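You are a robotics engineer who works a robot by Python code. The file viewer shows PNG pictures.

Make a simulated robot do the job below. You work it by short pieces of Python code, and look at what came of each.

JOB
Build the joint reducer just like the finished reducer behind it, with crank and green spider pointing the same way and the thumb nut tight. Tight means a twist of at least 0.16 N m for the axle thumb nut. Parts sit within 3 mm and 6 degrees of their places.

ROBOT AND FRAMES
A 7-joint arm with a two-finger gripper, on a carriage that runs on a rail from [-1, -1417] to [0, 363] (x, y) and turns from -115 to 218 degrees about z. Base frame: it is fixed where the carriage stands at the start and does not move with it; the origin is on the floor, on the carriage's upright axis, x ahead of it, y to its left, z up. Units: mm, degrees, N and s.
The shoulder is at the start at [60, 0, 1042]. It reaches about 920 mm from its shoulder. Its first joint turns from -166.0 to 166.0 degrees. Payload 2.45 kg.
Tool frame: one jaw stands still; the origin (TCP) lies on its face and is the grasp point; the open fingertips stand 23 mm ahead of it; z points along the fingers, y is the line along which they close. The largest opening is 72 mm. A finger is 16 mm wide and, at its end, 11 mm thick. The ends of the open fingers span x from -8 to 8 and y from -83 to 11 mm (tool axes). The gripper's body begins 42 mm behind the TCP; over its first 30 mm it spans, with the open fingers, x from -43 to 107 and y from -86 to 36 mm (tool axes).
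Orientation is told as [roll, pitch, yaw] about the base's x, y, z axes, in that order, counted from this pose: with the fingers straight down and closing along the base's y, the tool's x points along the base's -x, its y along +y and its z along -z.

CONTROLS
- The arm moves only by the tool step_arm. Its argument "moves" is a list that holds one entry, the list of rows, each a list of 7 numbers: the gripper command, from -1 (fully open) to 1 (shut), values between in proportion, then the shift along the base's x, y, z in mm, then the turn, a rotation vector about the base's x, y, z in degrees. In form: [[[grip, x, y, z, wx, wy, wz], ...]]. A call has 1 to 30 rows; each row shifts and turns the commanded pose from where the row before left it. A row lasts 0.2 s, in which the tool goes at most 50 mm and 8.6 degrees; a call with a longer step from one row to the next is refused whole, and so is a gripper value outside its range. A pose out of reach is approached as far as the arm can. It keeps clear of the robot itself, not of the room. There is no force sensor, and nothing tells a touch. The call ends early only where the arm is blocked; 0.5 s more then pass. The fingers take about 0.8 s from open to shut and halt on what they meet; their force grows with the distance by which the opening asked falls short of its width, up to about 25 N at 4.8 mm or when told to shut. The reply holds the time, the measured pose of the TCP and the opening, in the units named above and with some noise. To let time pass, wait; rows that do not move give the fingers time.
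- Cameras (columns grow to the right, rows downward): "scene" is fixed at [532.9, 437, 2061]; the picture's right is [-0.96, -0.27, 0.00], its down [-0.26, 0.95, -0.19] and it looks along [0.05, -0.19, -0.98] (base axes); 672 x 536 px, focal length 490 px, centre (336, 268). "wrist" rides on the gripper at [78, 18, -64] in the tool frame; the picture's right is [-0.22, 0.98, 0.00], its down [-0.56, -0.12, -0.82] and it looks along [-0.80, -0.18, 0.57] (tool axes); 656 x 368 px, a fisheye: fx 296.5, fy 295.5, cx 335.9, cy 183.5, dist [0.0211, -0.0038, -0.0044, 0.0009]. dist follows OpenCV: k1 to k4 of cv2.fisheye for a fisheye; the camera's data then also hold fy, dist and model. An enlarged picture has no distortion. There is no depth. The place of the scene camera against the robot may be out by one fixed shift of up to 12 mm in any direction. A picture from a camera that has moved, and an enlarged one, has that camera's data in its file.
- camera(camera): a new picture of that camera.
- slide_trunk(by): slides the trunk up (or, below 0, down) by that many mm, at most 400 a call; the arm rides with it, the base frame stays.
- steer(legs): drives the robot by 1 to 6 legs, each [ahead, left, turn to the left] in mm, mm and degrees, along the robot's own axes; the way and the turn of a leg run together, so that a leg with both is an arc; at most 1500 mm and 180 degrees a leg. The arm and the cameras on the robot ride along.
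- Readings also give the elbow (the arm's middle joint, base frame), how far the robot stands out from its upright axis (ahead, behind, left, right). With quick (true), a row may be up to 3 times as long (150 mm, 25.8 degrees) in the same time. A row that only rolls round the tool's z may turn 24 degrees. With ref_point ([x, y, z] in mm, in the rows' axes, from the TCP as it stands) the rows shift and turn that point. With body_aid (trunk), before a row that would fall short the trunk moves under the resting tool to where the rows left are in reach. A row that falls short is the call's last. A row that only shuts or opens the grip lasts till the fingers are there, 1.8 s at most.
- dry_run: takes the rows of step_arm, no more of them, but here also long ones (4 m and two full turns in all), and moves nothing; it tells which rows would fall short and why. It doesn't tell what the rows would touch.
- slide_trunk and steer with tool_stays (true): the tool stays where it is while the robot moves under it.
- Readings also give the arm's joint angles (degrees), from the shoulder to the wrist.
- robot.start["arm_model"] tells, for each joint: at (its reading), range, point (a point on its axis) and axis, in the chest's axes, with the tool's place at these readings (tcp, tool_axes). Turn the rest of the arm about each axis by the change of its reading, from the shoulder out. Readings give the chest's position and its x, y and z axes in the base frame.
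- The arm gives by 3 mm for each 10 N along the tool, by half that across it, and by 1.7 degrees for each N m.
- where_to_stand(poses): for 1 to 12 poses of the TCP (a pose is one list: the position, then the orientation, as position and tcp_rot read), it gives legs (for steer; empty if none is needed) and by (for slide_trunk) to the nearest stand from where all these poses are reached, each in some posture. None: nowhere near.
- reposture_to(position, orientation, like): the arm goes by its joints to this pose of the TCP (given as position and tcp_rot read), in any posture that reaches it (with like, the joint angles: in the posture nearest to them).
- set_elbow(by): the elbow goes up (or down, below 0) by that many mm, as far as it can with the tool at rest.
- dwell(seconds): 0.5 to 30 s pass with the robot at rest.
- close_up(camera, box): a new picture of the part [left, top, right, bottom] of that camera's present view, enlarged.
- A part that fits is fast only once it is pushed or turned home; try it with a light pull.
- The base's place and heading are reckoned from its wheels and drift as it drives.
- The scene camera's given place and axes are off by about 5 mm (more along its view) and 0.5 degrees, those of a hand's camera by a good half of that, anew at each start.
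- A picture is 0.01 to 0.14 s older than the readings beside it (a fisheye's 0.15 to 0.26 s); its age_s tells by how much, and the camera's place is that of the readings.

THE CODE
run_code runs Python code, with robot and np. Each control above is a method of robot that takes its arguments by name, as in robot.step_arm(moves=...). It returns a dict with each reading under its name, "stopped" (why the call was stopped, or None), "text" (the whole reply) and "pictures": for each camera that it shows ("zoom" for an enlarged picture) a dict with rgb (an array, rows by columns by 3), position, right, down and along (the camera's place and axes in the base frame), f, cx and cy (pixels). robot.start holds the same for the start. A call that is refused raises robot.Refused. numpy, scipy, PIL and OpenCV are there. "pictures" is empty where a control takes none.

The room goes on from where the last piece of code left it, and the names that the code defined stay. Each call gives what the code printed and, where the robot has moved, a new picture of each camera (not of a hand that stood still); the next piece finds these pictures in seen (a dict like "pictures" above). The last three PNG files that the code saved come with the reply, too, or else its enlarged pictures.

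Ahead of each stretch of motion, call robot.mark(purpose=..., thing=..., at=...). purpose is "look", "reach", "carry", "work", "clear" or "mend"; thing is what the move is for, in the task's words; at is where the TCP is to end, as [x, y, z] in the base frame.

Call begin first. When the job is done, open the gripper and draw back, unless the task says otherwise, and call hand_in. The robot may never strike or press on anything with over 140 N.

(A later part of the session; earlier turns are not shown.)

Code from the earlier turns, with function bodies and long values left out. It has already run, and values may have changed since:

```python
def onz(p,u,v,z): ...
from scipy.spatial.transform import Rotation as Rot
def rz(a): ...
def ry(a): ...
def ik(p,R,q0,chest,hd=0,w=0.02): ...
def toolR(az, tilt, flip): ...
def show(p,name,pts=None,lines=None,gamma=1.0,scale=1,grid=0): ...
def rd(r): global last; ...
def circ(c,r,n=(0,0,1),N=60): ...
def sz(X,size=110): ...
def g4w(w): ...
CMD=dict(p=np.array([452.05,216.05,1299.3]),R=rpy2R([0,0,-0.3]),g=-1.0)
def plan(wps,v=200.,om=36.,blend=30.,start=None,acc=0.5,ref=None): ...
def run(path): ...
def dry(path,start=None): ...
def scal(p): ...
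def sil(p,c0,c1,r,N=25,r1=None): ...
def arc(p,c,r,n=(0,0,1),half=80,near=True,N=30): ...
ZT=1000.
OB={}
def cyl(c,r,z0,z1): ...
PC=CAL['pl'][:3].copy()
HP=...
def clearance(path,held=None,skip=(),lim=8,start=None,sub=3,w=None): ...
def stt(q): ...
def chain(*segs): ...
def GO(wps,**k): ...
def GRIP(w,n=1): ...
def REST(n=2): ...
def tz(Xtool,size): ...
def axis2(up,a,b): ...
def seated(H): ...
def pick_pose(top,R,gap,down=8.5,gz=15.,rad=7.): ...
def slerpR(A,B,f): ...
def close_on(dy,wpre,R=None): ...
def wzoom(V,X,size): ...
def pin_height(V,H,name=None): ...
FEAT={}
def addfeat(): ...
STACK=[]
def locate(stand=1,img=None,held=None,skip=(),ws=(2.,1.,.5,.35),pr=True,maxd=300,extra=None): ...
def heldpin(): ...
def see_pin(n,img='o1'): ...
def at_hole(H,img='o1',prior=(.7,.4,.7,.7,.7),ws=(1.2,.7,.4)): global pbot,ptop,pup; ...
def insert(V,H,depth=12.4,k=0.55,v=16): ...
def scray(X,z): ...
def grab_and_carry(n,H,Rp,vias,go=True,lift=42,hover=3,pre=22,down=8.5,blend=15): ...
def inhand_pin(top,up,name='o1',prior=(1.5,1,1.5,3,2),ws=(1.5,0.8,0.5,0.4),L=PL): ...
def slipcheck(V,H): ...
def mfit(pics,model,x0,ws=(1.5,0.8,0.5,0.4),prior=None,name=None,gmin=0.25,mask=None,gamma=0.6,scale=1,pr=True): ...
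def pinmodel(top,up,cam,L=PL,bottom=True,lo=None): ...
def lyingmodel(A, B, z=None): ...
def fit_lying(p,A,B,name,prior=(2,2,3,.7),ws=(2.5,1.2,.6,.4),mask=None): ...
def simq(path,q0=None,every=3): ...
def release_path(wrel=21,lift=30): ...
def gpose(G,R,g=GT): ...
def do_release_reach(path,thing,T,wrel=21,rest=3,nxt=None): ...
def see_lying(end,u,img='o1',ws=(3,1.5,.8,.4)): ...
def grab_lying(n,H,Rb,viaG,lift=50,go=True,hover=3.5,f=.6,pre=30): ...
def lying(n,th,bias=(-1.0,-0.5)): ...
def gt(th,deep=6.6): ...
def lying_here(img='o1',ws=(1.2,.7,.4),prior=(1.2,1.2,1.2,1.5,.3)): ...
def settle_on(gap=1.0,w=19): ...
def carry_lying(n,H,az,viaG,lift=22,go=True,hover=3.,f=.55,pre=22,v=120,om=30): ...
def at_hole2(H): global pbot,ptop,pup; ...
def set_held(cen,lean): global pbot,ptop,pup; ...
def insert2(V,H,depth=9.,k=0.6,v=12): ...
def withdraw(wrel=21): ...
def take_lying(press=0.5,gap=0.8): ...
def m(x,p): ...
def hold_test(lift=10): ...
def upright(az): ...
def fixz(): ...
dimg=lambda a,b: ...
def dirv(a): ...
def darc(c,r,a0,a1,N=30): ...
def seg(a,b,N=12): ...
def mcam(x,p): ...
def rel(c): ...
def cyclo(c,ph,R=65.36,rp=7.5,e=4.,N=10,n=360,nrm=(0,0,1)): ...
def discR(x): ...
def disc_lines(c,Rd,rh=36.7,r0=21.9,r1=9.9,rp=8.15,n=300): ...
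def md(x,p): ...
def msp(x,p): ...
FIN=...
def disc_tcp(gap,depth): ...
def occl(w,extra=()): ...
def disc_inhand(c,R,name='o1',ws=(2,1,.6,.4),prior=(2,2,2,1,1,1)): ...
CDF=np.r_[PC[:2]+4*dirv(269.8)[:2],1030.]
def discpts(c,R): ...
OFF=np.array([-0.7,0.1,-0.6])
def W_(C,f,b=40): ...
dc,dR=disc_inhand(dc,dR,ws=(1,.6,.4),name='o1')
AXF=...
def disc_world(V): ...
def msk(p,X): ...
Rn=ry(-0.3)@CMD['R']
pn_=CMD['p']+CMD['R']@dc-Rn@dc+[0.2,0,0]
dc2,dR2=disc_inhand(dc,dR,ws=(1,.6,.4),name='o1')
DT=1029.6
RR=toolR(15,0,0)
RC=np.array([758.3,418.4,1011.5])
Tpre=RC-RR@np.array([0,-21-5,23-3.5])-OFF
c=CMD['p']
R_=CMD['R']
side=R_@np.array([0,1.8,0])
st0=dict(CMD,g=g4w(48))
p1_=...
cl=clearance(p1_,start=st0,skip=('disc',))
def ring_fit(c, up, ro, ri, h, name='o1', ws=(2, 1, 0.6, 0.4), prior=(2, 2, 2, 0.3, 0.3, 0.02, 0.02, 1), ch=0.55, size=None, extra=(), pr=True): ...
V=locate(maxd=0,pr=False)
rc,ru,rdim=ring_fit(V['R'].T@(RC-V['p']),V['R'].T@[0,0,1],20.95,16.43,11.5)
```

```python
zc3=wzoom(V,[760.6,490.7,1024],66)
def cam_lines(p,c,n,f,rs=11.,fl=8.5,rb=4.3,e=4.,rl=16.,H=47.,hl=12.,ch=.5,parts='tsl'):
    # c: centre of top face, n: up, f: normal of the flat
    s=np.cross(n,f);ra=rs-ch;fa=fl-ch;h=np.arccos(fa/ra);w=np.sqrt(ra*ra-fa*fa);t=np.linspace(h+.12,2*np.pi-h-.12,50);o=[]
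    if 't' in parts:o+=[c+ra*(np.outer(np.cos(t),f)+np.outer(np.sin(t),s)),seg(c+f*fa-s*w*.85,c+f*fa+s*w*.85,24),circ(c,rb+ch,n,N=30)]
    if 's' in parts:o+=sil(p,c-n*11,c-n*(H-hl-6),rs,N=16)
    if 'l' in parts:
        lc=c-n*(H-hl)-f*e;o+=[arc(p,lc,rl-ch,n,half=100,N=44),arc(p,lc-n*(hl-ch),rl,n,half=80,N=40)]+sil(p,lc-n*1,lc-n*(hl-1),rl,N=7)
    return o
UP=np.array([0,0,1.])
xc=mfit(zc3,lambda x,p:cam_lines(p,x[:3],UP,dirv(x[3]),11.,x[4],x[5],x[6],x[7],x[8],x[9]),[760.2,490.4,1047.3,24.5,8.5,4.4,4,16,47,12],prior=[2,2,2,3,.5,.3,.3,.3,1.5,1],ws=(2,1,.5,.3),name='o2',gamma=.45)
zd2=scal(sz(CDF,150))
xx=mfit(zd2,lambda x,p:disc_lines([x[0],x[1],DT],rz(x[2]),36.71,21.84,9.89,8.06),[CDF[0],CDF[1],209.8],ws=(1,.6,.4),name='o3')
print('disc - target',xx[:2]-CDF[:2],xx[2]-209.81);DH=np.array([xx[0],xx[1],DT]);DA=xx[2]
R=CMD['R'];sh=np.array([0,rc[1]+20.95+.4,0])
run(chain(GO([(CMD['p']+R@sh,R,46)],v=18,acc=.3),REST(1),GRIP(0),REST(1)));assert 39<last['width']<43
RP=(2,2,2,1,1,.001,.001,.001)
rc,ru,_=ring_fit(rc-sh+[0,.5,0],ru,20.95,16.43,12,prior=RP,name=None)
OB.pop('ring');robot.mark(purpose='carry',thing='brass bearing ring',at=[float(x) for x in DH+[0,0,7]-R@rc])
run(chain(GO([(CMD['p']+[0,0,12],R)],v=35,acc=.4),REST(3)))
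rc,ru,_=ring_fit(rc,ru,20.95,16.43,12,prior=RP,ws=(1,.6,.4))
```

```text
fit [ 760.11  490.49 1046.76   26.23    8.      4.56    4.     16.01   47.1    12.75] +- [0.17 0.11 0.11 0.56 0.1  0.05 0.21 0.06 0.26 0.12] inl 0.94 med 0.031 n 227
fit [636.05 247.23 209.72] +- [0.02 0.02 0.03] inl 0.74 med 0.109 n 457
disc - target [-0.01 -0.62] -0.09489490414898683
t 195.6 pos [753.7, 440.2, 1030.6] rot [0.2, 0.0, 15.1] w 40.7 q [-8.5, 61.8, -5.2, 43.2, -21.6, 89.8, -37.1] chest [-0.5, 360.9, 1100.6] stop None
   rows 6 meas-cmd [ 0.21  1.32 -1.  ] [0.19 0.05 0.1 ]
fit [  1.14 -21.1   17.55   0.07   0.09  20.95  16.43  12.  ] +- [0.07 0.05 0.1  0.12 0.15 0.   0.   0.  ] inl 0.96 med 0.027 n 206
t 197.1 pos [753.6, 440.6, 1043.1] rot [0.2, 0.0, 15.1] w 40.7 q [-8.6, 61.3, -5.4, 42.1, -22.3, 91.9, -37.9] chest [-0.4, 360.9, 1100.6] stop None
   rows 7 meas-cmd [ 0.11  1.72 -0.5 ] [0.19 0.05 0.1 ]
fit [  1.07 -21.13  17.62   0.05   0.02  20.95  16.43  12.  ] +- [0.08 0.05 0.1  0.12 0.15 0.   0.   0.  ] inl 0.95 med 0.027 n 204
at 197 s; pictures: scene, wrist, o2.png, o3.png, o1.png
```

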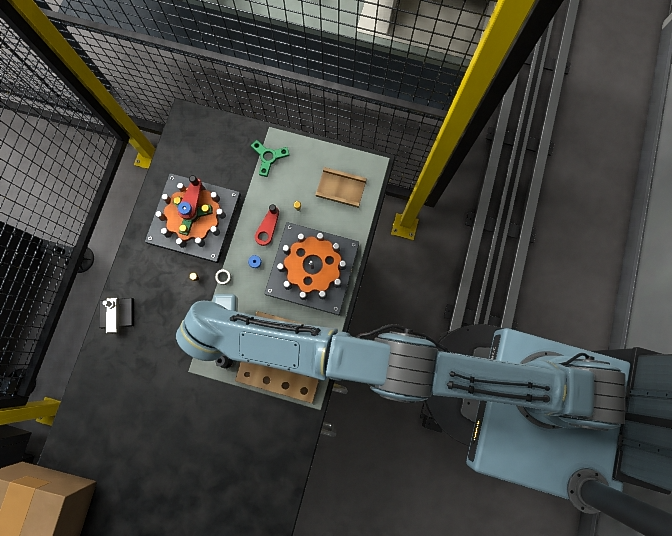

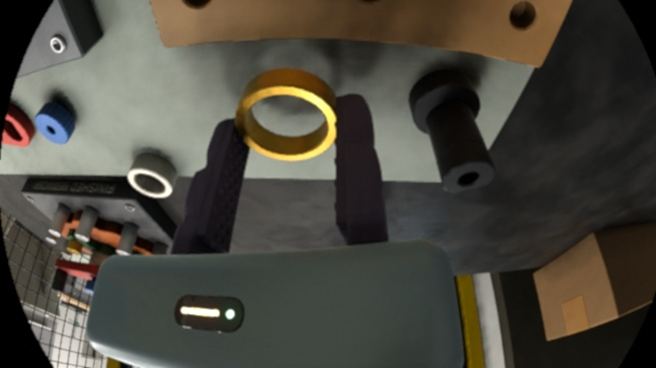

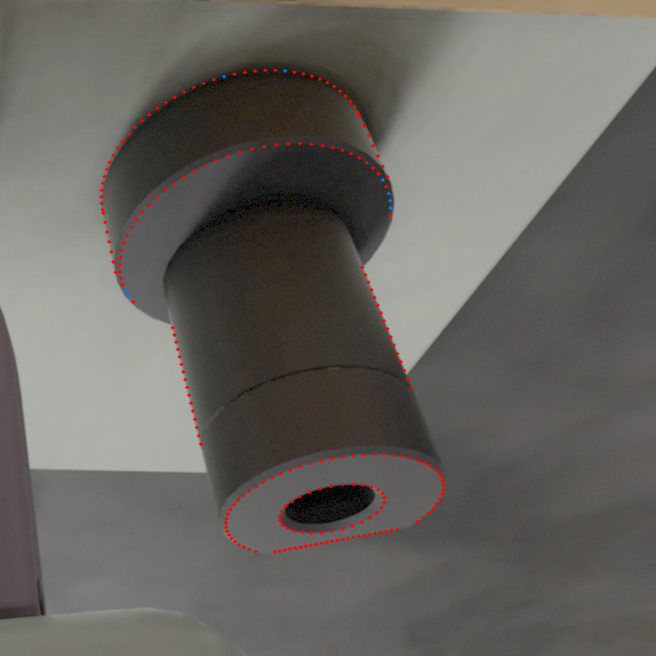

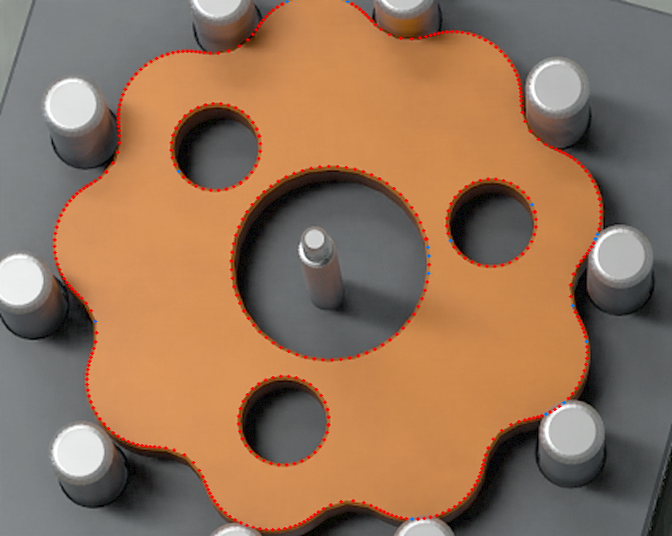

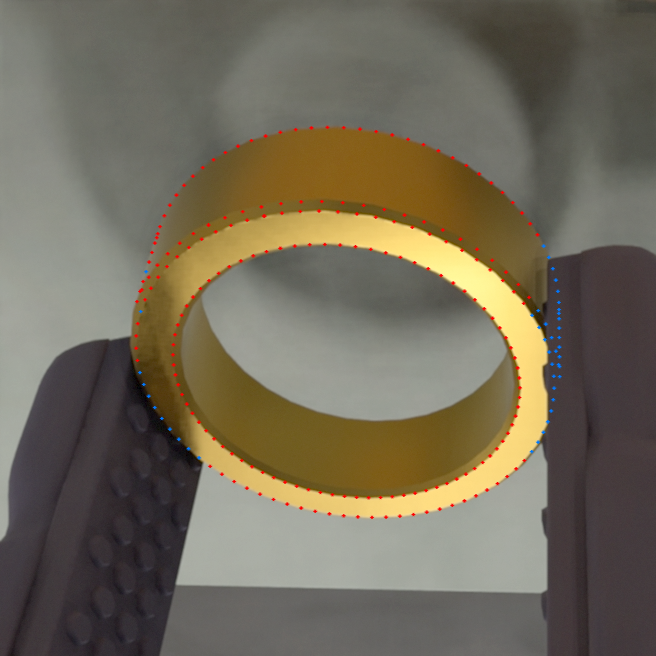

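```python
def ringpts(c,up,ro,ri,h): return np.vstack([circ(c-up*t,r_,up,N=48) for r_ in(ro,ri) for t in np.linspace(0,h,4)])
OFF=np.array([-0.9,0.0,-0.9]);R=CMD['R']
def over(c_t,X,R=None): 
    R=CMD['R'] if R is None else R;return np.array(X,float)-R@c_t-OFF
b=plan([(over(rc,[752,408,1075]),R,None,30),(over(rc,[680,305,1098]),R,None,40),(over(rc,DH+[0,0,68]),R,None,10),(over(rc,DH+[0,0,14.5]),R)],v=80,acc=.8);b+=REST(3)(stt(b[-1]))
cl=clearance(b,held=ringpts(rc,ru,21,16.4,12),w=41);dry(b)
assert all(q[0]>2.4 for k,q in cl.items()) and len(b)<=30
run(b)
def disc_feat(c,a,skip0=False):
    L=disc_lines(c,rz(a),36.71,21.84,9.89,8.06,n=360);F={}
    for i in range(6):F['d%d'%i]=(L[0][i*60+30],50,(lambda p,l=L[0][i*60:i*60+60:2]:[l]),('disc',))
    for i in range(3):F['dh%d'%i]=(L[2+i].mean(0),30,(lambda p,l=L[2+i]:[l]),('disc',))
    if not skip0:F['dc']=(np.array(c),60,(lambda p,l=L[1]:[l]),('disc',))
    return F
def ring_occ(c,ro,h): return [('c',c[:2],ro+.5,c[2]-.3,c[2]+h)]
rc,ru,_=ring_fit(rc,ru,20.95,16.43,12,prior=RP,ws=(1,.6,.4),extra=[cyl(CMD['R'].T@(np.r_[PC[:2],1060]-CMD['p']),5,-40,20)])
V=locate(img='o2',held=ring_occ(rc,21,12),extra=dict(AXF,**disc_feat(DH,DA)),skip=('q0','q1'))
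print('ring bottom - hole',V['p']+V['R']@(rc-12*ru)-DH,'lean',V['R']@ru*57.3)
```

```text
clear(26 rows): {'held-disc': (3.3, 22), 'held-axle': (7.7, 18)}
dry: every row is in reach
t 202.4 pos [631.9, 268.5, 1061.9] rot [0.2, 0.0, 15.1] w 0.0 q [4.9, 39.7, -6.4, 83.6, -13.4, 67.1, -46.2] chest [-0.5, 360.9, 1100.6] stop None
   rows 26 meas-cmd [-0.61  0.58 -0.72] [0.19 0.05 0.1 ]
fit [  1.34 -21.02  17.7   -0.75  -0.19  20.95  16.43  12.  ] +- [0.19 0.15 0.3  0.27 0.36 0.   0.   0.  ] inl 0.85 med 0.078 n 159
fit [-0.42  0.39 -0.71] +- [0.02 0.02 0.03] inl 0.85 med 0.103 n 478
    ['h54', 'h90', 'h126', 'h234', 'h270', 'h306', 'h342', 'd0', 'd1', 'd3', 'd4', 'd5', 'dh0', 'dh1', 'dh2', 'dc'] true-cmd [-1.13  0.55 -2.07] read-true [0.91 0.07 1.16]
ring bottom - hole [-0.68  0.58  1.2 ] lean [ 0.66  0.22 57.3 ]
at 202 s; pictures: scene, wrist, o1.png, o2.png
```

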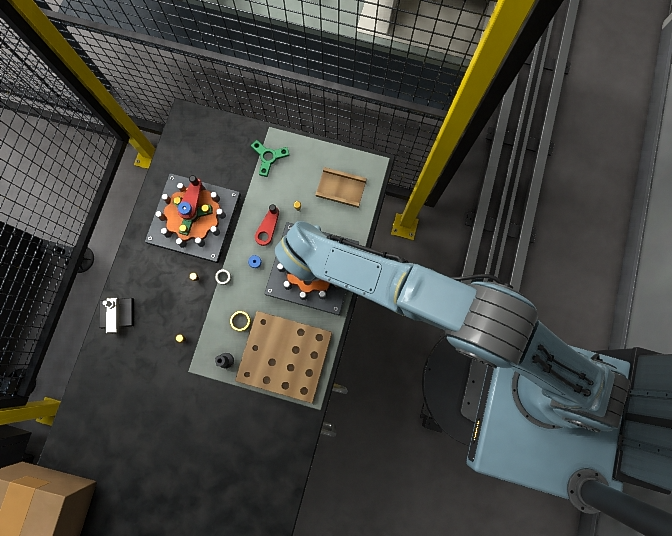

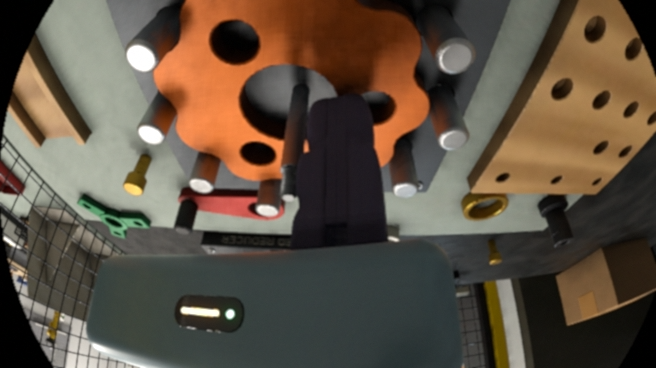

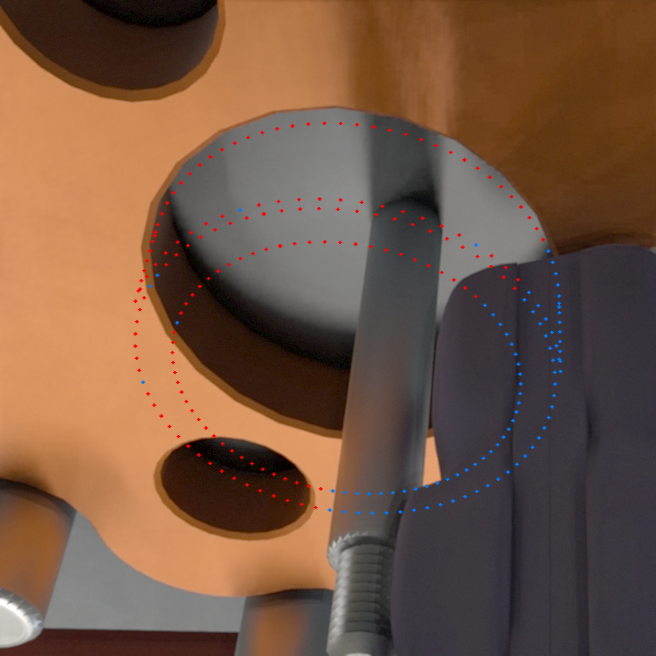

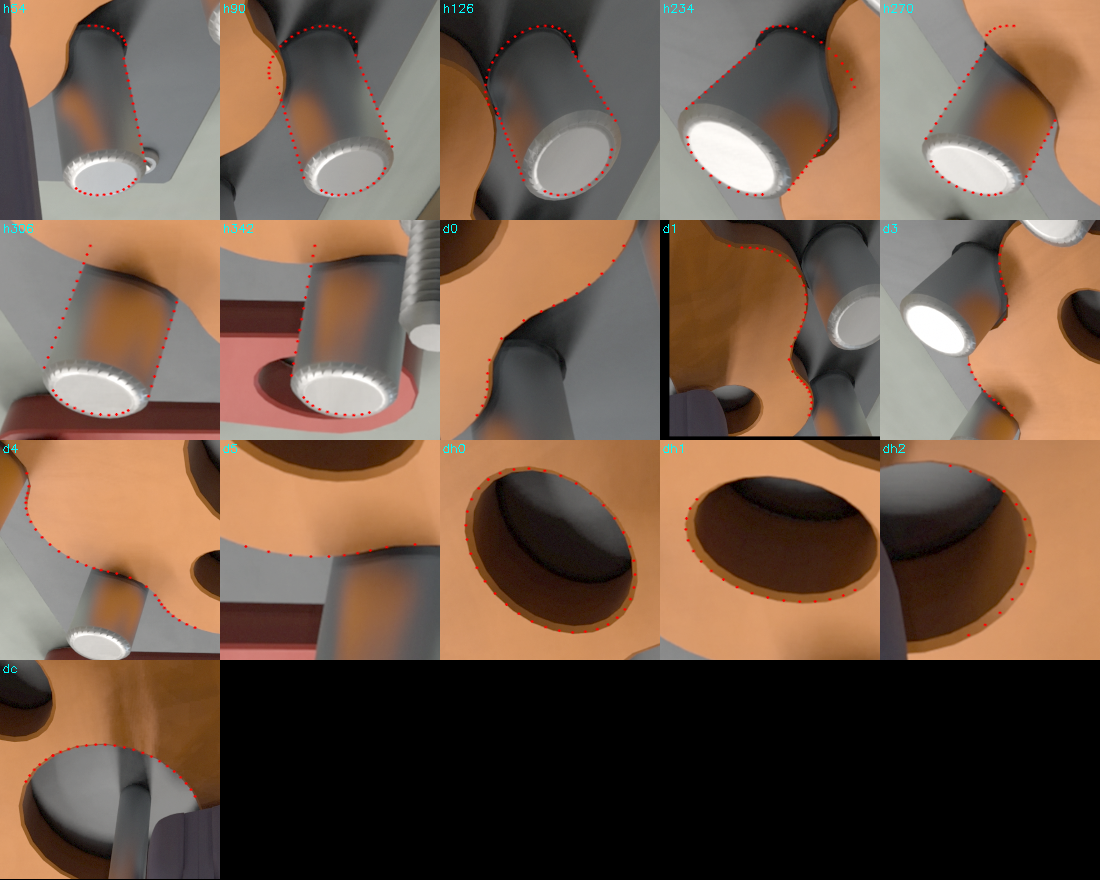

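```python
import inspect
z=scal(sz(np.array([750,404,1012.]),150))
show(z,'a',gamma=.8)
for k,v in OB.items(): print(k,v)
```

```text
table ('b', array([530., -55., 700.]), array([1070. , 1300. ,  994.4]))
plate ('b', array([ 553.07,  168.85, 1000.  ]), array([ 719.07,  334.85, 1018.  ]))
axle ('c', array([636.07, 251.85]), 4, 1018, 1076)
s0 ('c', array([563.47, 179.7 ]), 4.5, 1018, 1020)
s1 ('c', array([563.94, 324.43]), 4.5, 1018, 1020)
s2 ('c', array([708.82, 324.  ]), 4.5, 1018, 1020)
s3 ('c', array([708.25, 179.26]), 4.5, 1018, 1020)
rack ('b', array([ 558.,  371., 1000.]), array([ 725. ,  523. , 1014.5]))
y1 ('c', array([705.15, 127.6 ]), 7, 1000.0, 1029)
y2 ('c', array([875.36, 338.03]), 7, 994.4, 1024)
y3 ('c', array([861.17, 470.04]), 7, 994.4, 1024)
spacer ('c', array([816.65, 321.2 ]), 16, 1000.0, 1013)
nut ('c', array([760.77, 270.98]), 14, 1000.0, 1013)
cam ('c', array([761.46, 490.56]), 11.5, 1000.0, 1045)
camb ('c', array([761.46, 490.56]), 21, 1000.0, 1012)
knob ('c', array([753.95, 150.39]), 8, 1000.0, 1035)
crank ('l', array([759.66, 212.81, 995.  ]), array([753.95, 150.39, 995.  ]), 19)
spider ('c', array([803.92,  29.33]), 47, 1000.0, 1013)
stand ('b', array([ 585.,   10., 1000.]), array([ 688.,   95., 1013.]))
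model ('b', array([ 835.,  125., 1000.]), array([1005.,  297., 1047.]))
model2 ('b', array([ 900.,  135., 1000.]), array([ 940.,  230., 1092.]))
clamp ('b', array([ 965.,  415., 1000.]), array([1040.,  510., 1050.]))
carton ('b', array([ 885.,  735., 1000.]), array([1200., 1000., 1150.]))
inh270 ('c', array([635.85, 186.49]), 7, 1018, 1046)
inh90 ('c', array([636.29, 317.22]), 7, 1018, 1046)
inh342 ('c', array([698.17, 231.44]), 7, 1018, 1046)
inh18 ('c', array([698.31, 271.84]), 7, 1018, 1046)
mat ('b', array([538. , -48. , 994.4]), array([ 824.,  533., 1000.]))
inh306 ('c', array([674.31, 198.84]), 7, 1018, 1046)
inh54 ('c', array([674.67, 304.6 ]), 7, 1018, 1046)
inh234 ('c', array([597.47, 199.1 ]), 7, 1018, 1046)
inh198 ('c', array([573.84, 231.87]), 7, 1018, 1046)
inh162 ('c', array([573.98, 272.26]), 7, 1018, 1046)
inh126 ('c', array([597.83, 304.86]), 7, 1018, 1046)
disc ('c', array([636.06, 247.85]), 54, 1018, 1029.6)
at 202 s; pictures: a.png
```

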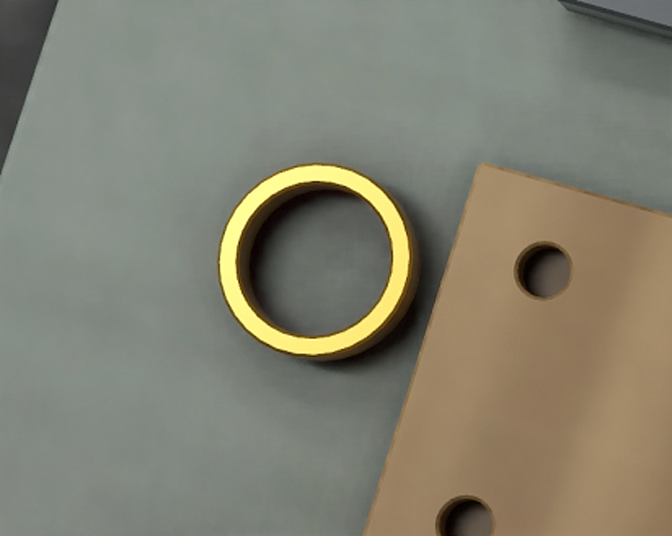

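```python
c0=onz(z,314,259,1012);print(c0)
x=mfit(z,lambda x,p:[circ([x[0],x[1],1012],x[2]),circ([x[0],x[1],1012],x[3])],[c0[0],c0[1],20.4,16.98],name='a',gamma=.8)
RG=np.array([x[0],x[1],1012.])
print('rack corner',onz(z,481,164,1014.5),onz(z,365,530,1014.5))
s=scal(robot.camera(camera='scene')['pictures']['scene']);z2=scal(sz(np.array([730,270,1012.]),700));show(z2,'b',gamma=.8)
print(last['text'])
print(HP.keys(), {k:(v.min(0),v.max(0)) for k,v in HP.items()},FIN.min(0),FIN.max(0))
```

```text
[ 752.83  401.95 1012.  ]
fit [752.68 402.05  20.39  16.98] +- [0.02 0.02 0.02 0.02] inl 1.00 med 0.022 n 122
rack corner [ 723.66  372.87 1014.5 ] [ 724.42  454.2  1014.5 ]
t: 202.4
position: [631.9, 268.5, 1061.9]
tcp_rot: [0.2, 0.0, 15.1]
width: 0.0
joint angles: [4.9, 39.7, -6.4, 83.6, -13.4, 67.1, -46.2]
elbow: [346.6, 330.0, 1386.0]
joints allow a turn about the tool's z of: [310.0, -150.0]
trunk travel left (down, up): [-583.0, 7.0]
robot x, y, heading: [-2.3, 361.5, -0.3]
stands out: [695.0, 228.0, 239.0, 1988.0]
chest position: [-0.5, 360.9, 1100.6]
chest axes: [[1.0, -0.0052, 0.0], [0.0052, 1.0, 0.0], [0.0, 0.0, 1.0]]
dict_keys(['body', 'dbox', 'camera', 'wrist']) {'body': (array([-22., -86., -76.]), array([ 22.,  26., -42.])), 'dbox': (array([ -43.,  -60., -100.]), array([-20.,  18., -46.])), 'camera': (array([ 35.,   0., -95.]), array([108.88,  37.87, -51.95])), 'wrist': (array([ -62.  ,  -61.79, -236.  ]), array([ 62.  ,  61.79, -76.  ]))} [ -8.5   0.  -42. ] [ 8.5 14.5 24.5]
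at 202 s; pictures: a.png, b.png
```

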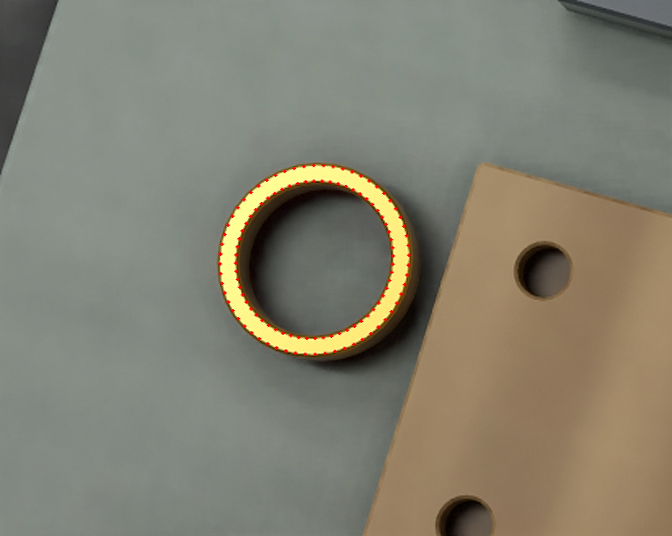

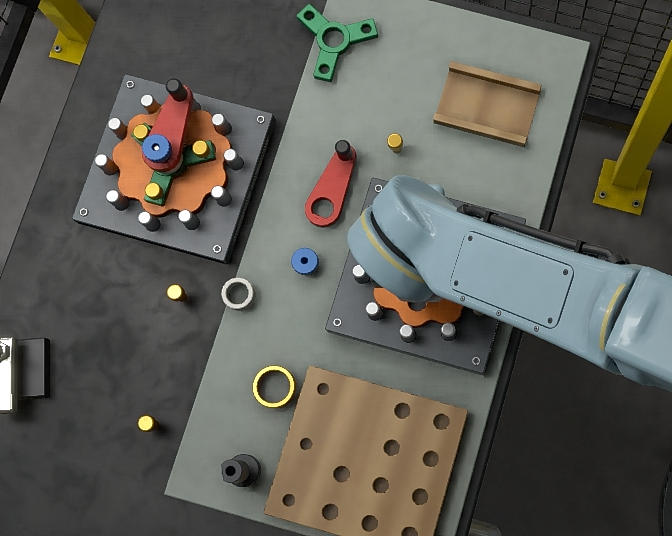

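```python
z=tz(np.array([0,0,15.]),70);show(z,'a',gamma=.6,lines=[np.array([[8,0,0],[8,0,23.],[-8,0,23.]]),np.array([[8,11,0],[8,11,23.],[8,-11,23.],[8,-11,0]])])
OB['ring']=('c',RG[:2].copy(),21,1000.,1012.)
for az,tl in[(15,0),(5,0),(5,4),(0,0),(10,6)]:
    R=toolR(az,tl,0);P=np.array([RG[0],RG[1],1012.])-R@np.array([0,-21.,15.])
    q,e,er=ik(P,R,np.array(last['joint angles']),np.array([0,360,1099.5]),w=0.05);print(az,tl,P,q.round(0),e,er)
    robot_r=dry([(CMD['p']+[0,0,50],CMD['R'],1.),(P+[0,0,50],R,-.5),(P,R,-.5)])
```

```text
15 0 [ 747.24  422.33 1027.  ] [ -8.  60.  -8.  48. -18.  86. -38.] 0.07228760963650281 0.011381432229566602
dry: every row is in reach
5 0 [ 750.85  422.97 1027.  ] [ -9.  61.  -9.  46. -17.  87. -29.] 0.07765385295843862 0.011889316372926284
dry: every row is in reach
5 4 [ 749.81  422.87 1026.96] [ -9.  58.  -9.  53. -14.  78. -26.] 0.047669089965462104 0.00701792762331917
dry: every row is in reach
0 0 [ 752.68  423.05 1027.  ] [ -9.  61. -10.  45. -16.  88. -25.] 0.08088155880932794 0.012231122018763732
dry: every row is in reach
10 6 [ 747.49  422.45 1026.92] [ -8.  56.  -8.  57. -12.  73. -29.] 0.036377895126665664 0.005112176598144936
dry: every row is in reach
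at 202 s; pictures: scene, wrist, a.png
```

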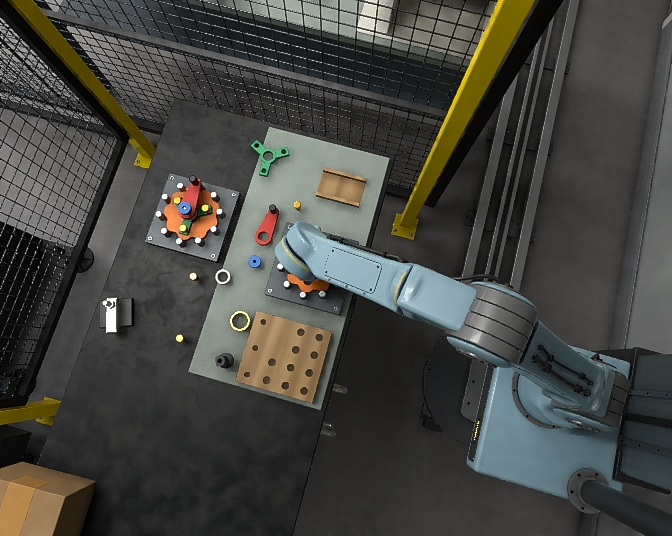

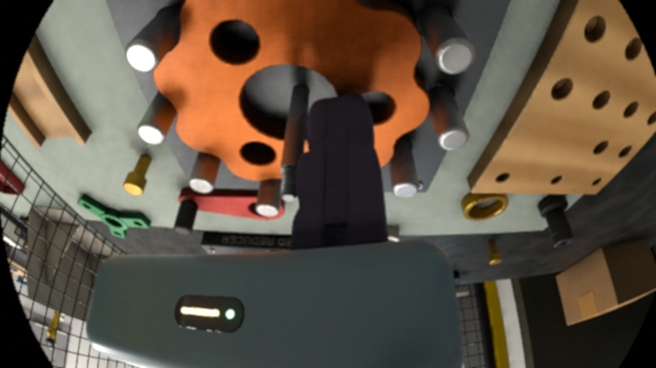

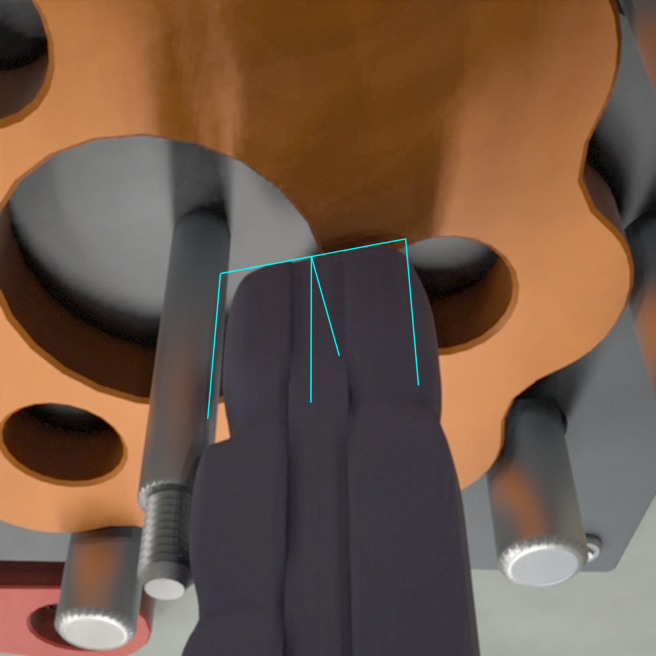

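```python
R=toolR(15,0,0)
CT=np.array([0,-22.5,14.8])   # ring top centre in tool frame at grasp
PG=over(CT,RG,R);print(PG,OFF,RP)
p0=CMD['p']
path=chain(GO([(p0+[0,9,22],R,0,12),(np.array([690,350,1088.]),R,0,30),(PG+[-6,-6,48],R,50,20),(PG+[0,0,17],R,50)],v=150),REST(3))
clearance(path,lim=12);simq(path,every=4)
```

```text
[ 747.76  423.78 1027.7 ] [-0.9  0.  -0.9] (2, 2, 2, 1, 1, 0.001, 0.001, 0.001)
clear(14 rows): {'fmov-axle': (-1.3, 0), 'ffix-ring': (8.3, 13), 'ffix-disc': (10.1, 0), 'fmov-disc': (10.1, 0), 'fmov-ring': (10.6, 10)}
[[  0   5  39  -7  83 -14  68 -46   0]
 [  4  -2  44  -7  70 -17  78 -42   0]
 [  8  -8  58  -7  46 -21  91 -40   0]
 [ 12  -8  59  -7  46 -20  89 -39   0]
 [ 13  -8  59  -7  46 -20  89 -39   0]]
at 202 s; pictures: none, as the robot has not moved
```

```python
robot.mark(purpose='mend',thing='brass ring',at=[float(x) for x in PG])
run(path)
ctn=R.T@(RG-(CMD['p']+OFF));print(ctn)
c,n,dm=ring_fit(ctn,np.array([0,0,-1.]),20.95,16.43,12,name='a',prior=(2,2,2,.3,.3,.001,.001,.001))
print(c,n,dm, 'world',CMD['p']+OFF+R@c)
```

```text
t 205.3 pos [746.9, 425.0, 1045.0] rot [0.1, 0.0, 15.1] w 50.0 q [-7.9, 59.2, -6.3, 46.4, -20.5, 89.0, -38.4] chest [-0.5, 360.9, 1100.6] stop None
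   rows 14 meas-cmd [-0.86  1.22  0.3 ] [0.1  0.03 0.1 ]
[  0.  -22.5  31.8]
fit [  0.73 -23.6   31.38   0.02   0.02  20.95  16.43  12.  ] +- [0.06 0.04 0.09 0.11 0.12 0.   0.   0.  ] inl 0.98 med 0.029 n 236
[  0.73 -23.6   31.38] [ 0. -0. -1.] [20.95 16.43 12.  ] world [ 752.26  400.79 1012.42]
at 205 s; pictures: scene, wrist, a.png
```

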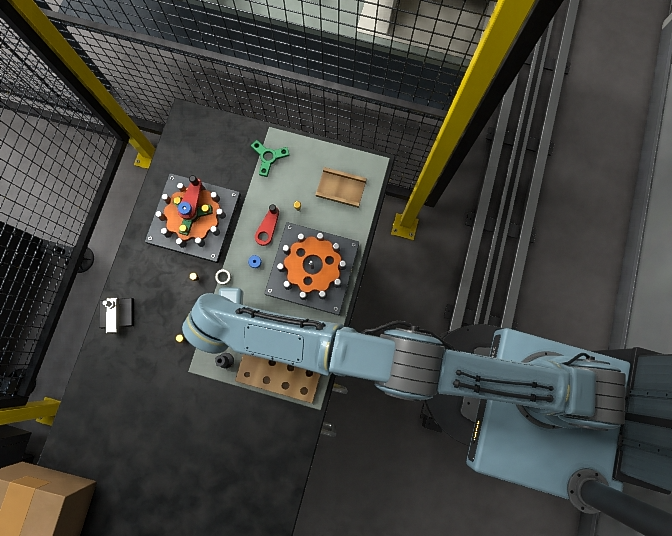

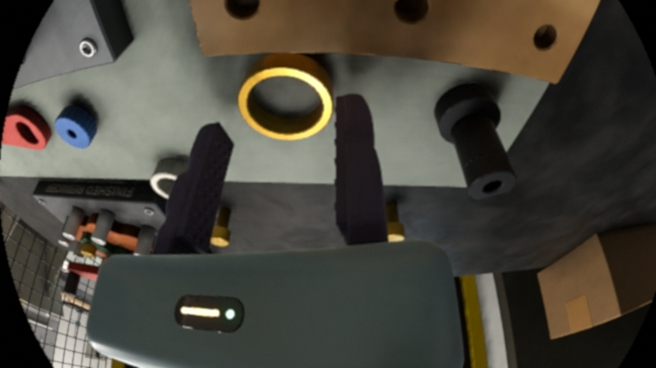

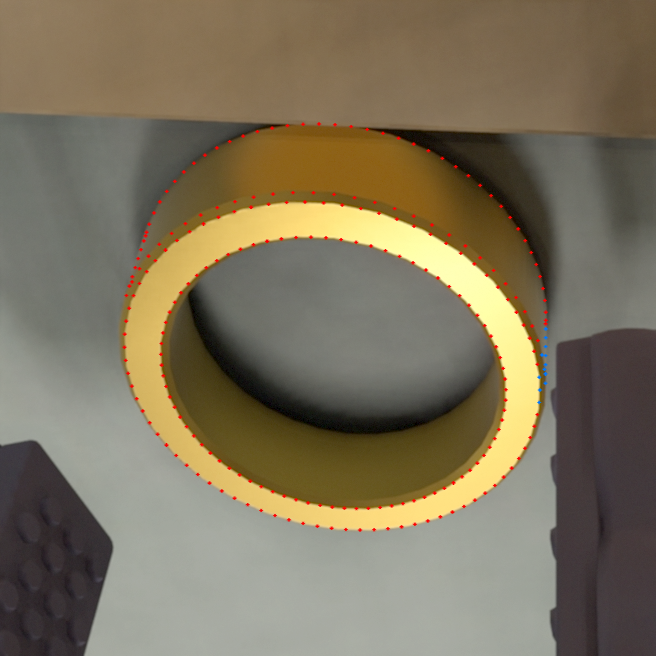

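```python
d=c-np.array([0,-22.3,14.8]);PG=CMD['p']+R@d;print(PG)
robot.mark(purpose='mend',thing='brass ring',at=[float(x) for x in PG])
run(chain(GO([(PG,R,50)],v=60),REST(1),GRIP(0),REST(1)))
c,n,dm=ring_fit(np.array([0,-20.6,14.8]),np.array([0,0,-1.]),20.95,16.43,12,name='a',prior=RP)
```

```text
[ 747.39  422.33 1028.12]
t 207.5 pos [746.3, 422.7, 1028.3] rot [0.1, 0.0, 15.1] w 40.2 q [-7.7, 59.7, -6.0, 48.2, -19.5, 85.9, -37.3] chest [-0.5, 360.9, 1100.6] stop None
   rows 7 meas-cmd [-1.09  0.37  0.18] [0.1  0.03 0.1 ]
fit [ -0.06 -20.8   14.68  -0.12  -0.02  20.95  16.43  12.  ] +- [0.09 0.05 0.11 0.13 0.15 0.   0.   0.  ] inl 0.96 med 0.029 n 201
at 208 s; pictures: scene, wrist, a.png
```

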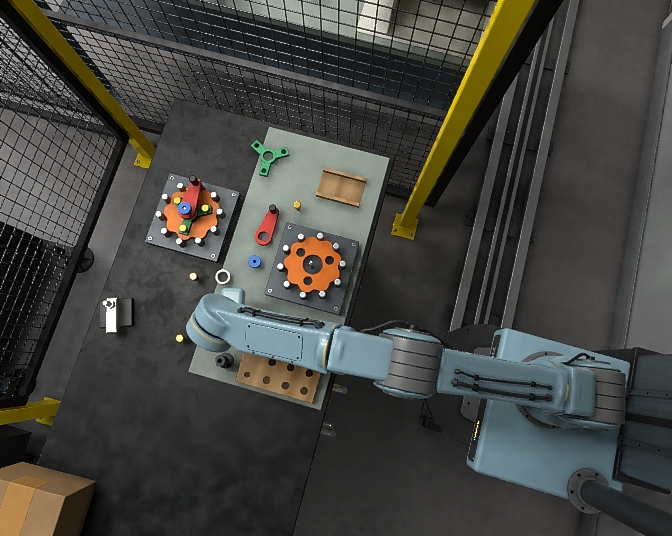

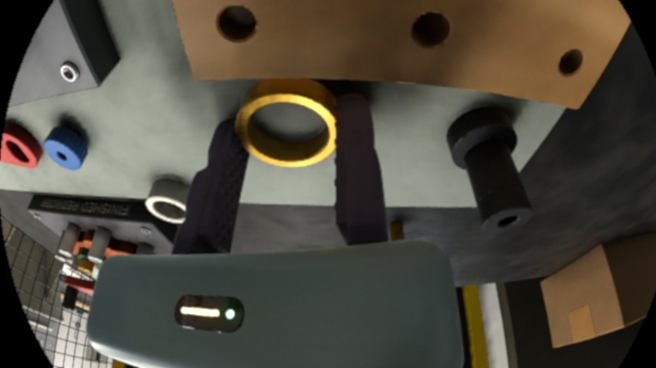

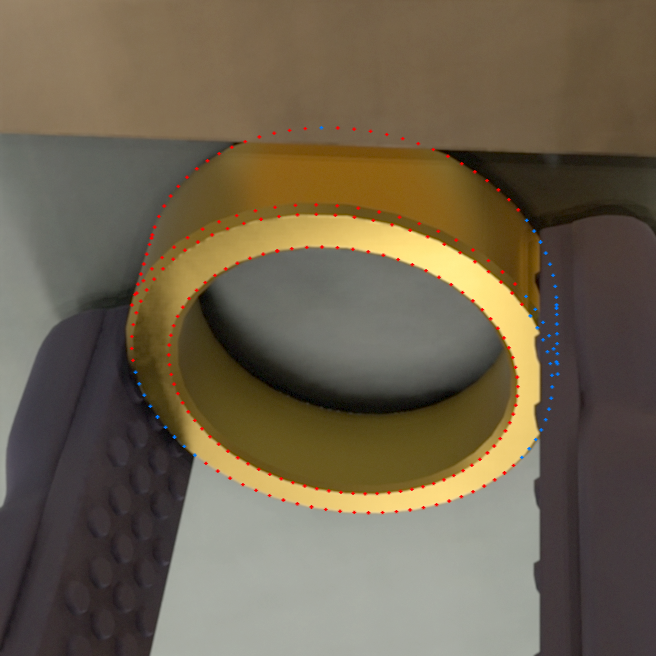

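```python
OB.pop('ring',None)
cr=c.copy()
held=np.vstack([circ(cr+[0,0,h],r_,N=36) for h in(0,6,12) for r_ in(20.95,16.43)])
TOPF=np.array([DH[0],DH[1],1030.])
PF=over(cr,TOPF,R);print(PF)
p0=CMD['p'].copy()
W1=p0+[0,0,16];W2=np.array([700,345,1092.]);W3=PF+[4,5,68];W4=PF+[0,0,45];W5=PF+[0,0,16]
full=chain(GO([(W1,R,0,10),(W2,R,0,25),(W3,R,0,12),(W4,R,0,8),(W5,R,0)],v=55))
clearance(full,held=held,w=41,lim=10)
robot.mark(purpose='carry',thing='brass ring',at=[float(x) for x in PF])
p1=chain(GO([(W1,R,0,10),(W1*.35+W2*.65,R,0)],v=50,acc=.6),REST(1))
run(p1)
c,n,dm=ring_fit(cr,np.array([0,0,-1.]),20.95,16.43,12,name='a',prior=RP)
```

```text
[ 631.5   267.31 1045.58]
clear(27 rows): {'held-mat': (2.2, 0), 'ffix-mat': (4.3, 0), 'fmov-mat': (4.3, 0), 'held-disc': (5.3, 26), 'held-rack': (5.7, 2), 'held-axle': (6.2, 18), 'ffix-disc': (7.5, 26), 'fmov-disc': (7.5, 26), 'held-table': (7.8, 0), 'ffix-table': (9.9, 0), 'fmov-table': (9.9, 0)}
t 210.3 pos [715.1, 372.5, 1075.1] rot [0.1, 0.0, 15.1] w 40.2 q [-4.0, 50.7, -5.9, 58.8, -19.4, 84.0, -41.0] chest [-0.4, 360.8, 1100.6] stop None
   rows 13 meas-cmd [-1.49  0.43 -0.14] [0.1  0.03 0.1 ]
fit [ -0.27 -20.93  14.96   0.04  -0.17  20.95  16.43  12.  ] +- [0.08 0.05 0.1  0.12 0.14 0.   0.   0.  ] inl 0.99 med 0.029 n 202
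at 210 s; pictures: scene, wrist, a.png
```

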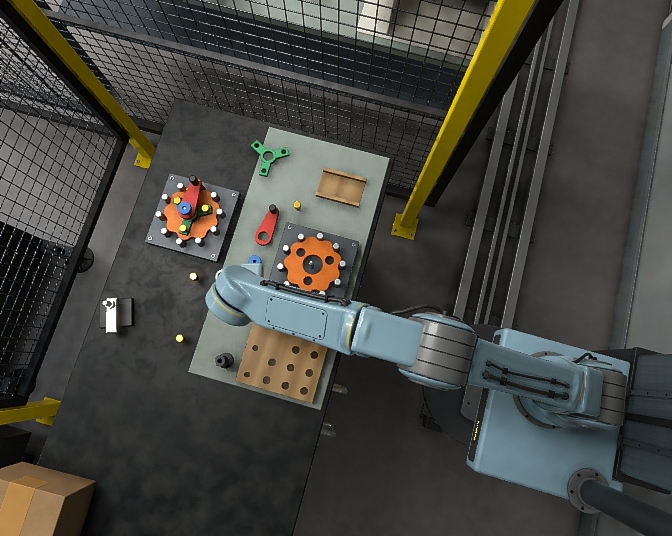

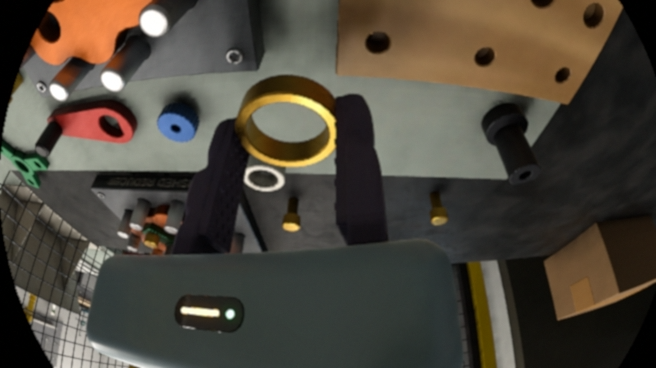

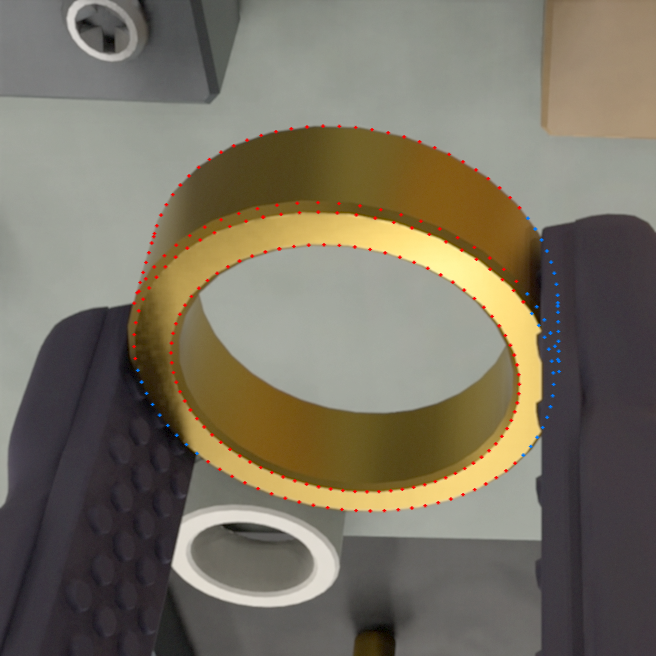

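```python
cr=c.copy();PF=over(cr,TOPF,R)
W3=PF+[4,5,68];W4=PF+[0,0,45];W5=PF+[0,0,15.5]
p2=chain(GO([(W2,R,0,25),(W3,R,0,12),(W4,R,0,8),(W5,R,0)],v=52,acc=.6),REST(3))
clearance(p2,held=held,w=41,lim=10)
# stop before the descent if the ring is gone
k=int(np.argmin([np.linalg.norm(q[0]-W3) for q in p2]));print(k,len(p2))
run(p2)
c,n,dm=ring_fit(cr,np.array([0,0,-1.]),20.95,16.43,12,name='a',prior=RP)
```

```text
clear(24 rows): {'held-disc': (5.1, 23), 'held-axle': (6.4, 12), 'ffix-disc': (7.3, 23), 'fmov-disc': (7.3, 23)}
13 24
t 215.1 pos [631.6, 268.6, 1061.1] rot [0.1, 0.0, 15.1] w 40.2 q [5.5, 39.6, -5.4, 84.1, -13.9, 66.4, -45.5] chest [-0.4, 360.9, 1100.6] stop None
   rows 24 meas-cmd [ 0.33  1.23 -0.26] [0.1  0.03 0.1 ]
fit [ -0.17 -20.89  14.82  -0.18  -0.16  20.95  16.43  12.  ] +- [0.09 0.05 0.11 0.13 0.15 0.   0.   0.  ] inl 0.90 med 0.040 n 202
at 215 s; pictures: scene, wrist, a.png
```

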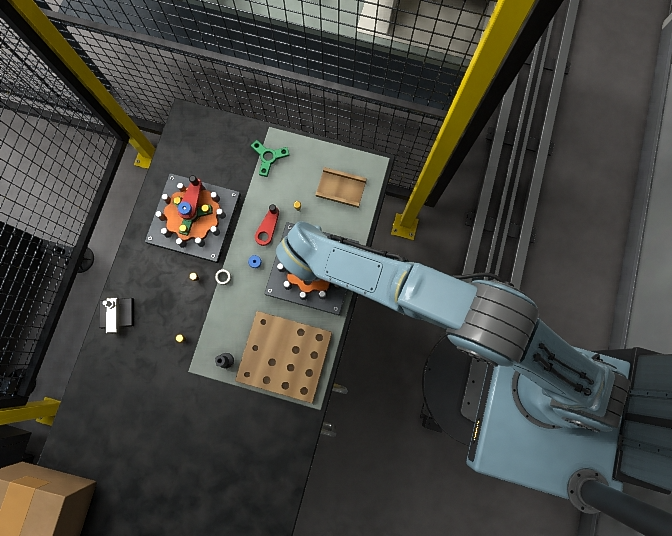

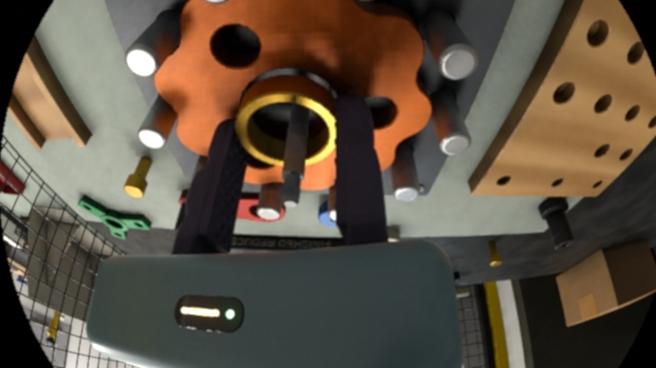

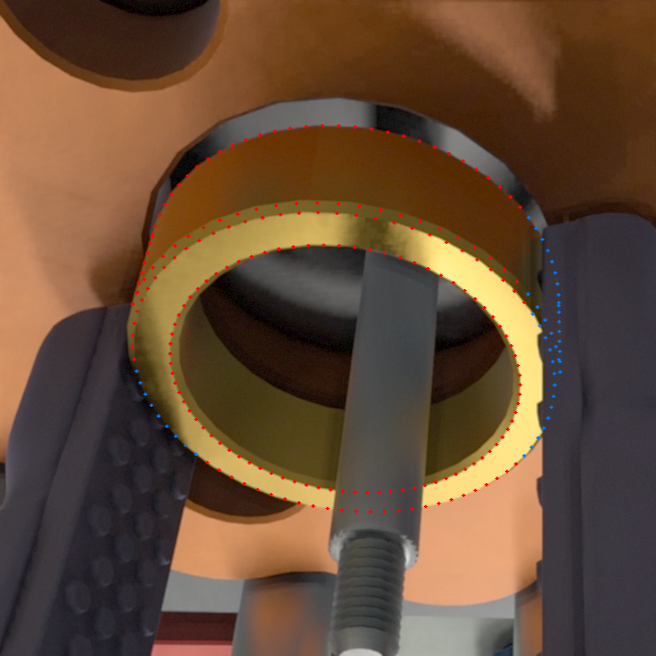

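```python
cr=np.array([-0.22,-20.9,14.88])
V=locate(img='a',held=ring_occ(cr,20.95,12),extra=dict(AXF,**disc_feat(DH,DA)))
print('ring top world',V['p']+V['R']@cr,'target',TOPF)
V2=locate(img='b',held=ring_occ(cr,20.95,12),extra=disc_feat(DH,DA),skip=tuple(FEAT.keys()))
print('ring top world (disc only)',V2['p']+V2['R']@cr,'target',TOPF)
```

```text
fit [-0.3  -0.06 -0.82] +- [0.02 0.01 0.03] inl 0.86 med 0.082 n 509
    ['h54', 'h90', 'h126', 'h234', 'h270', 'h342', 'q0', 'q1', 'axtop', 'd0', 'd1', 'd3', 'd4', 'd5', 'dh0', 'dh2', 'dc'] true-cmd [-0.84  0.43 -2.55] read-true [0.97 0.85 0.88]
ring top world [ 636.06  247.71 1043.89] target [ 636.05  247.23 1030.  ]
fit [-0.51 -0.28 -0.79] +- [0.04 0.03 0.05] inl 0.80 med 0.065 n 164
    ['d0', 'd1', 'd3', 'd4', 'd5', 'dh0', 'dh2', 'dc'] true-cmd [-1.04  0.21 -2.53] read-true [1.17 1.07 0.86]
ring top world (disc only) [ 635.86  247.49 1043.92] target [ 636.05  247.23 1030.  ]
at 215 s; pictures: a.png, b.png
```

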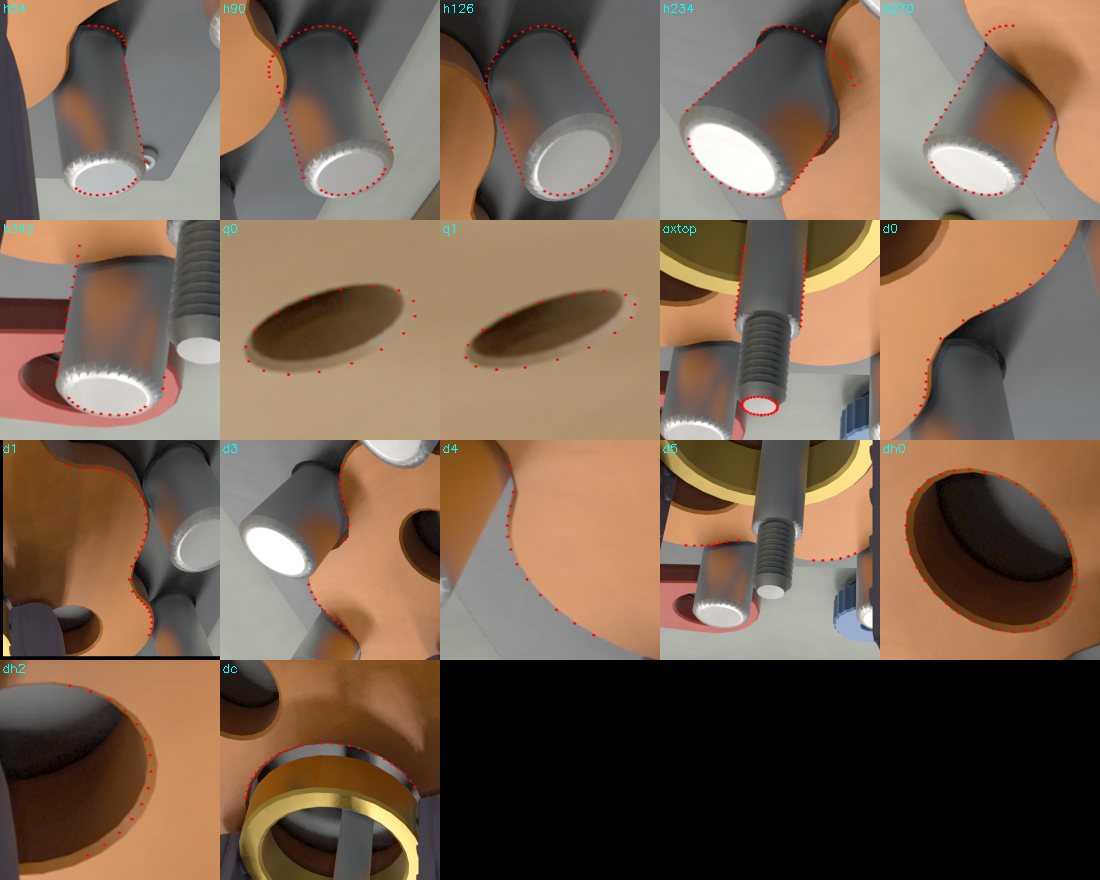

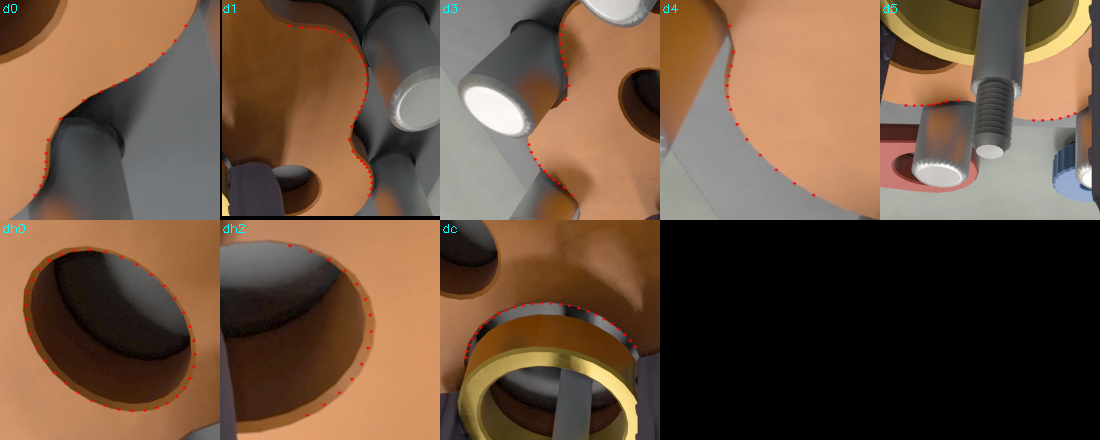

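```python
P=CMD['p']+[0.05,-0.2,-4.2]
robot.mark(purpose='carry',thing='brass ring',at=[float(x) for x in P])
run(chain(GO([(P,R,0)],v=15),REST(2)))
c,n,dm=ring_fit(cr,np.array([0,0,-1.]),20.95,16.43,12,name='a',prior=RP)
V=locate(held=ring_occ(cr,20.95,12),extra=dict(AXF,**disc_feat(DH,DA,True)))
print('ring top world',V['p']+V['R']@c)
```

```text
t 216.4 pos [631.6, 268.0, 1056.0] rot [0.1, 0.0, 15.1] w 40.2 q [5.5, 39.8, -5.4, 84.3, -13.8, 65.9, -45.3] chest [-0.4, 360.9, 1100.6] stop None
   rows 6 meas-cmd [ 0.28  0.83 -1.16] [0.1  0.03 0.1 ]
fit [ -0.25 -20.92  14.89  -0.04  -0.19  20.95  16.43  12.  ] +- [0.08 0.05 0.1  0.13 0.15 0.   0.   0.  ] inl 0.92 med 0.036 n 202
fit [-0.55  0.36 -0.37] +- [0.02 0.02 0.03] inl 0.81 med 0.096 n 501
    ['h54', 'h90', 'h126', 'h234', 'h270', 'h342', 'q0', 'q1', 'axtop', 'd0', 'd1', 'd3', 'd4', 'd5', 'dh0', 'dh2'] true-cmd [-0.9   0.49 -1.62] read-true [1.4  0.07 0.92]
ring top world [ 636.1   247.57 1040.6 ]
at 216 s; pictures: scene, wrist, a.png
```

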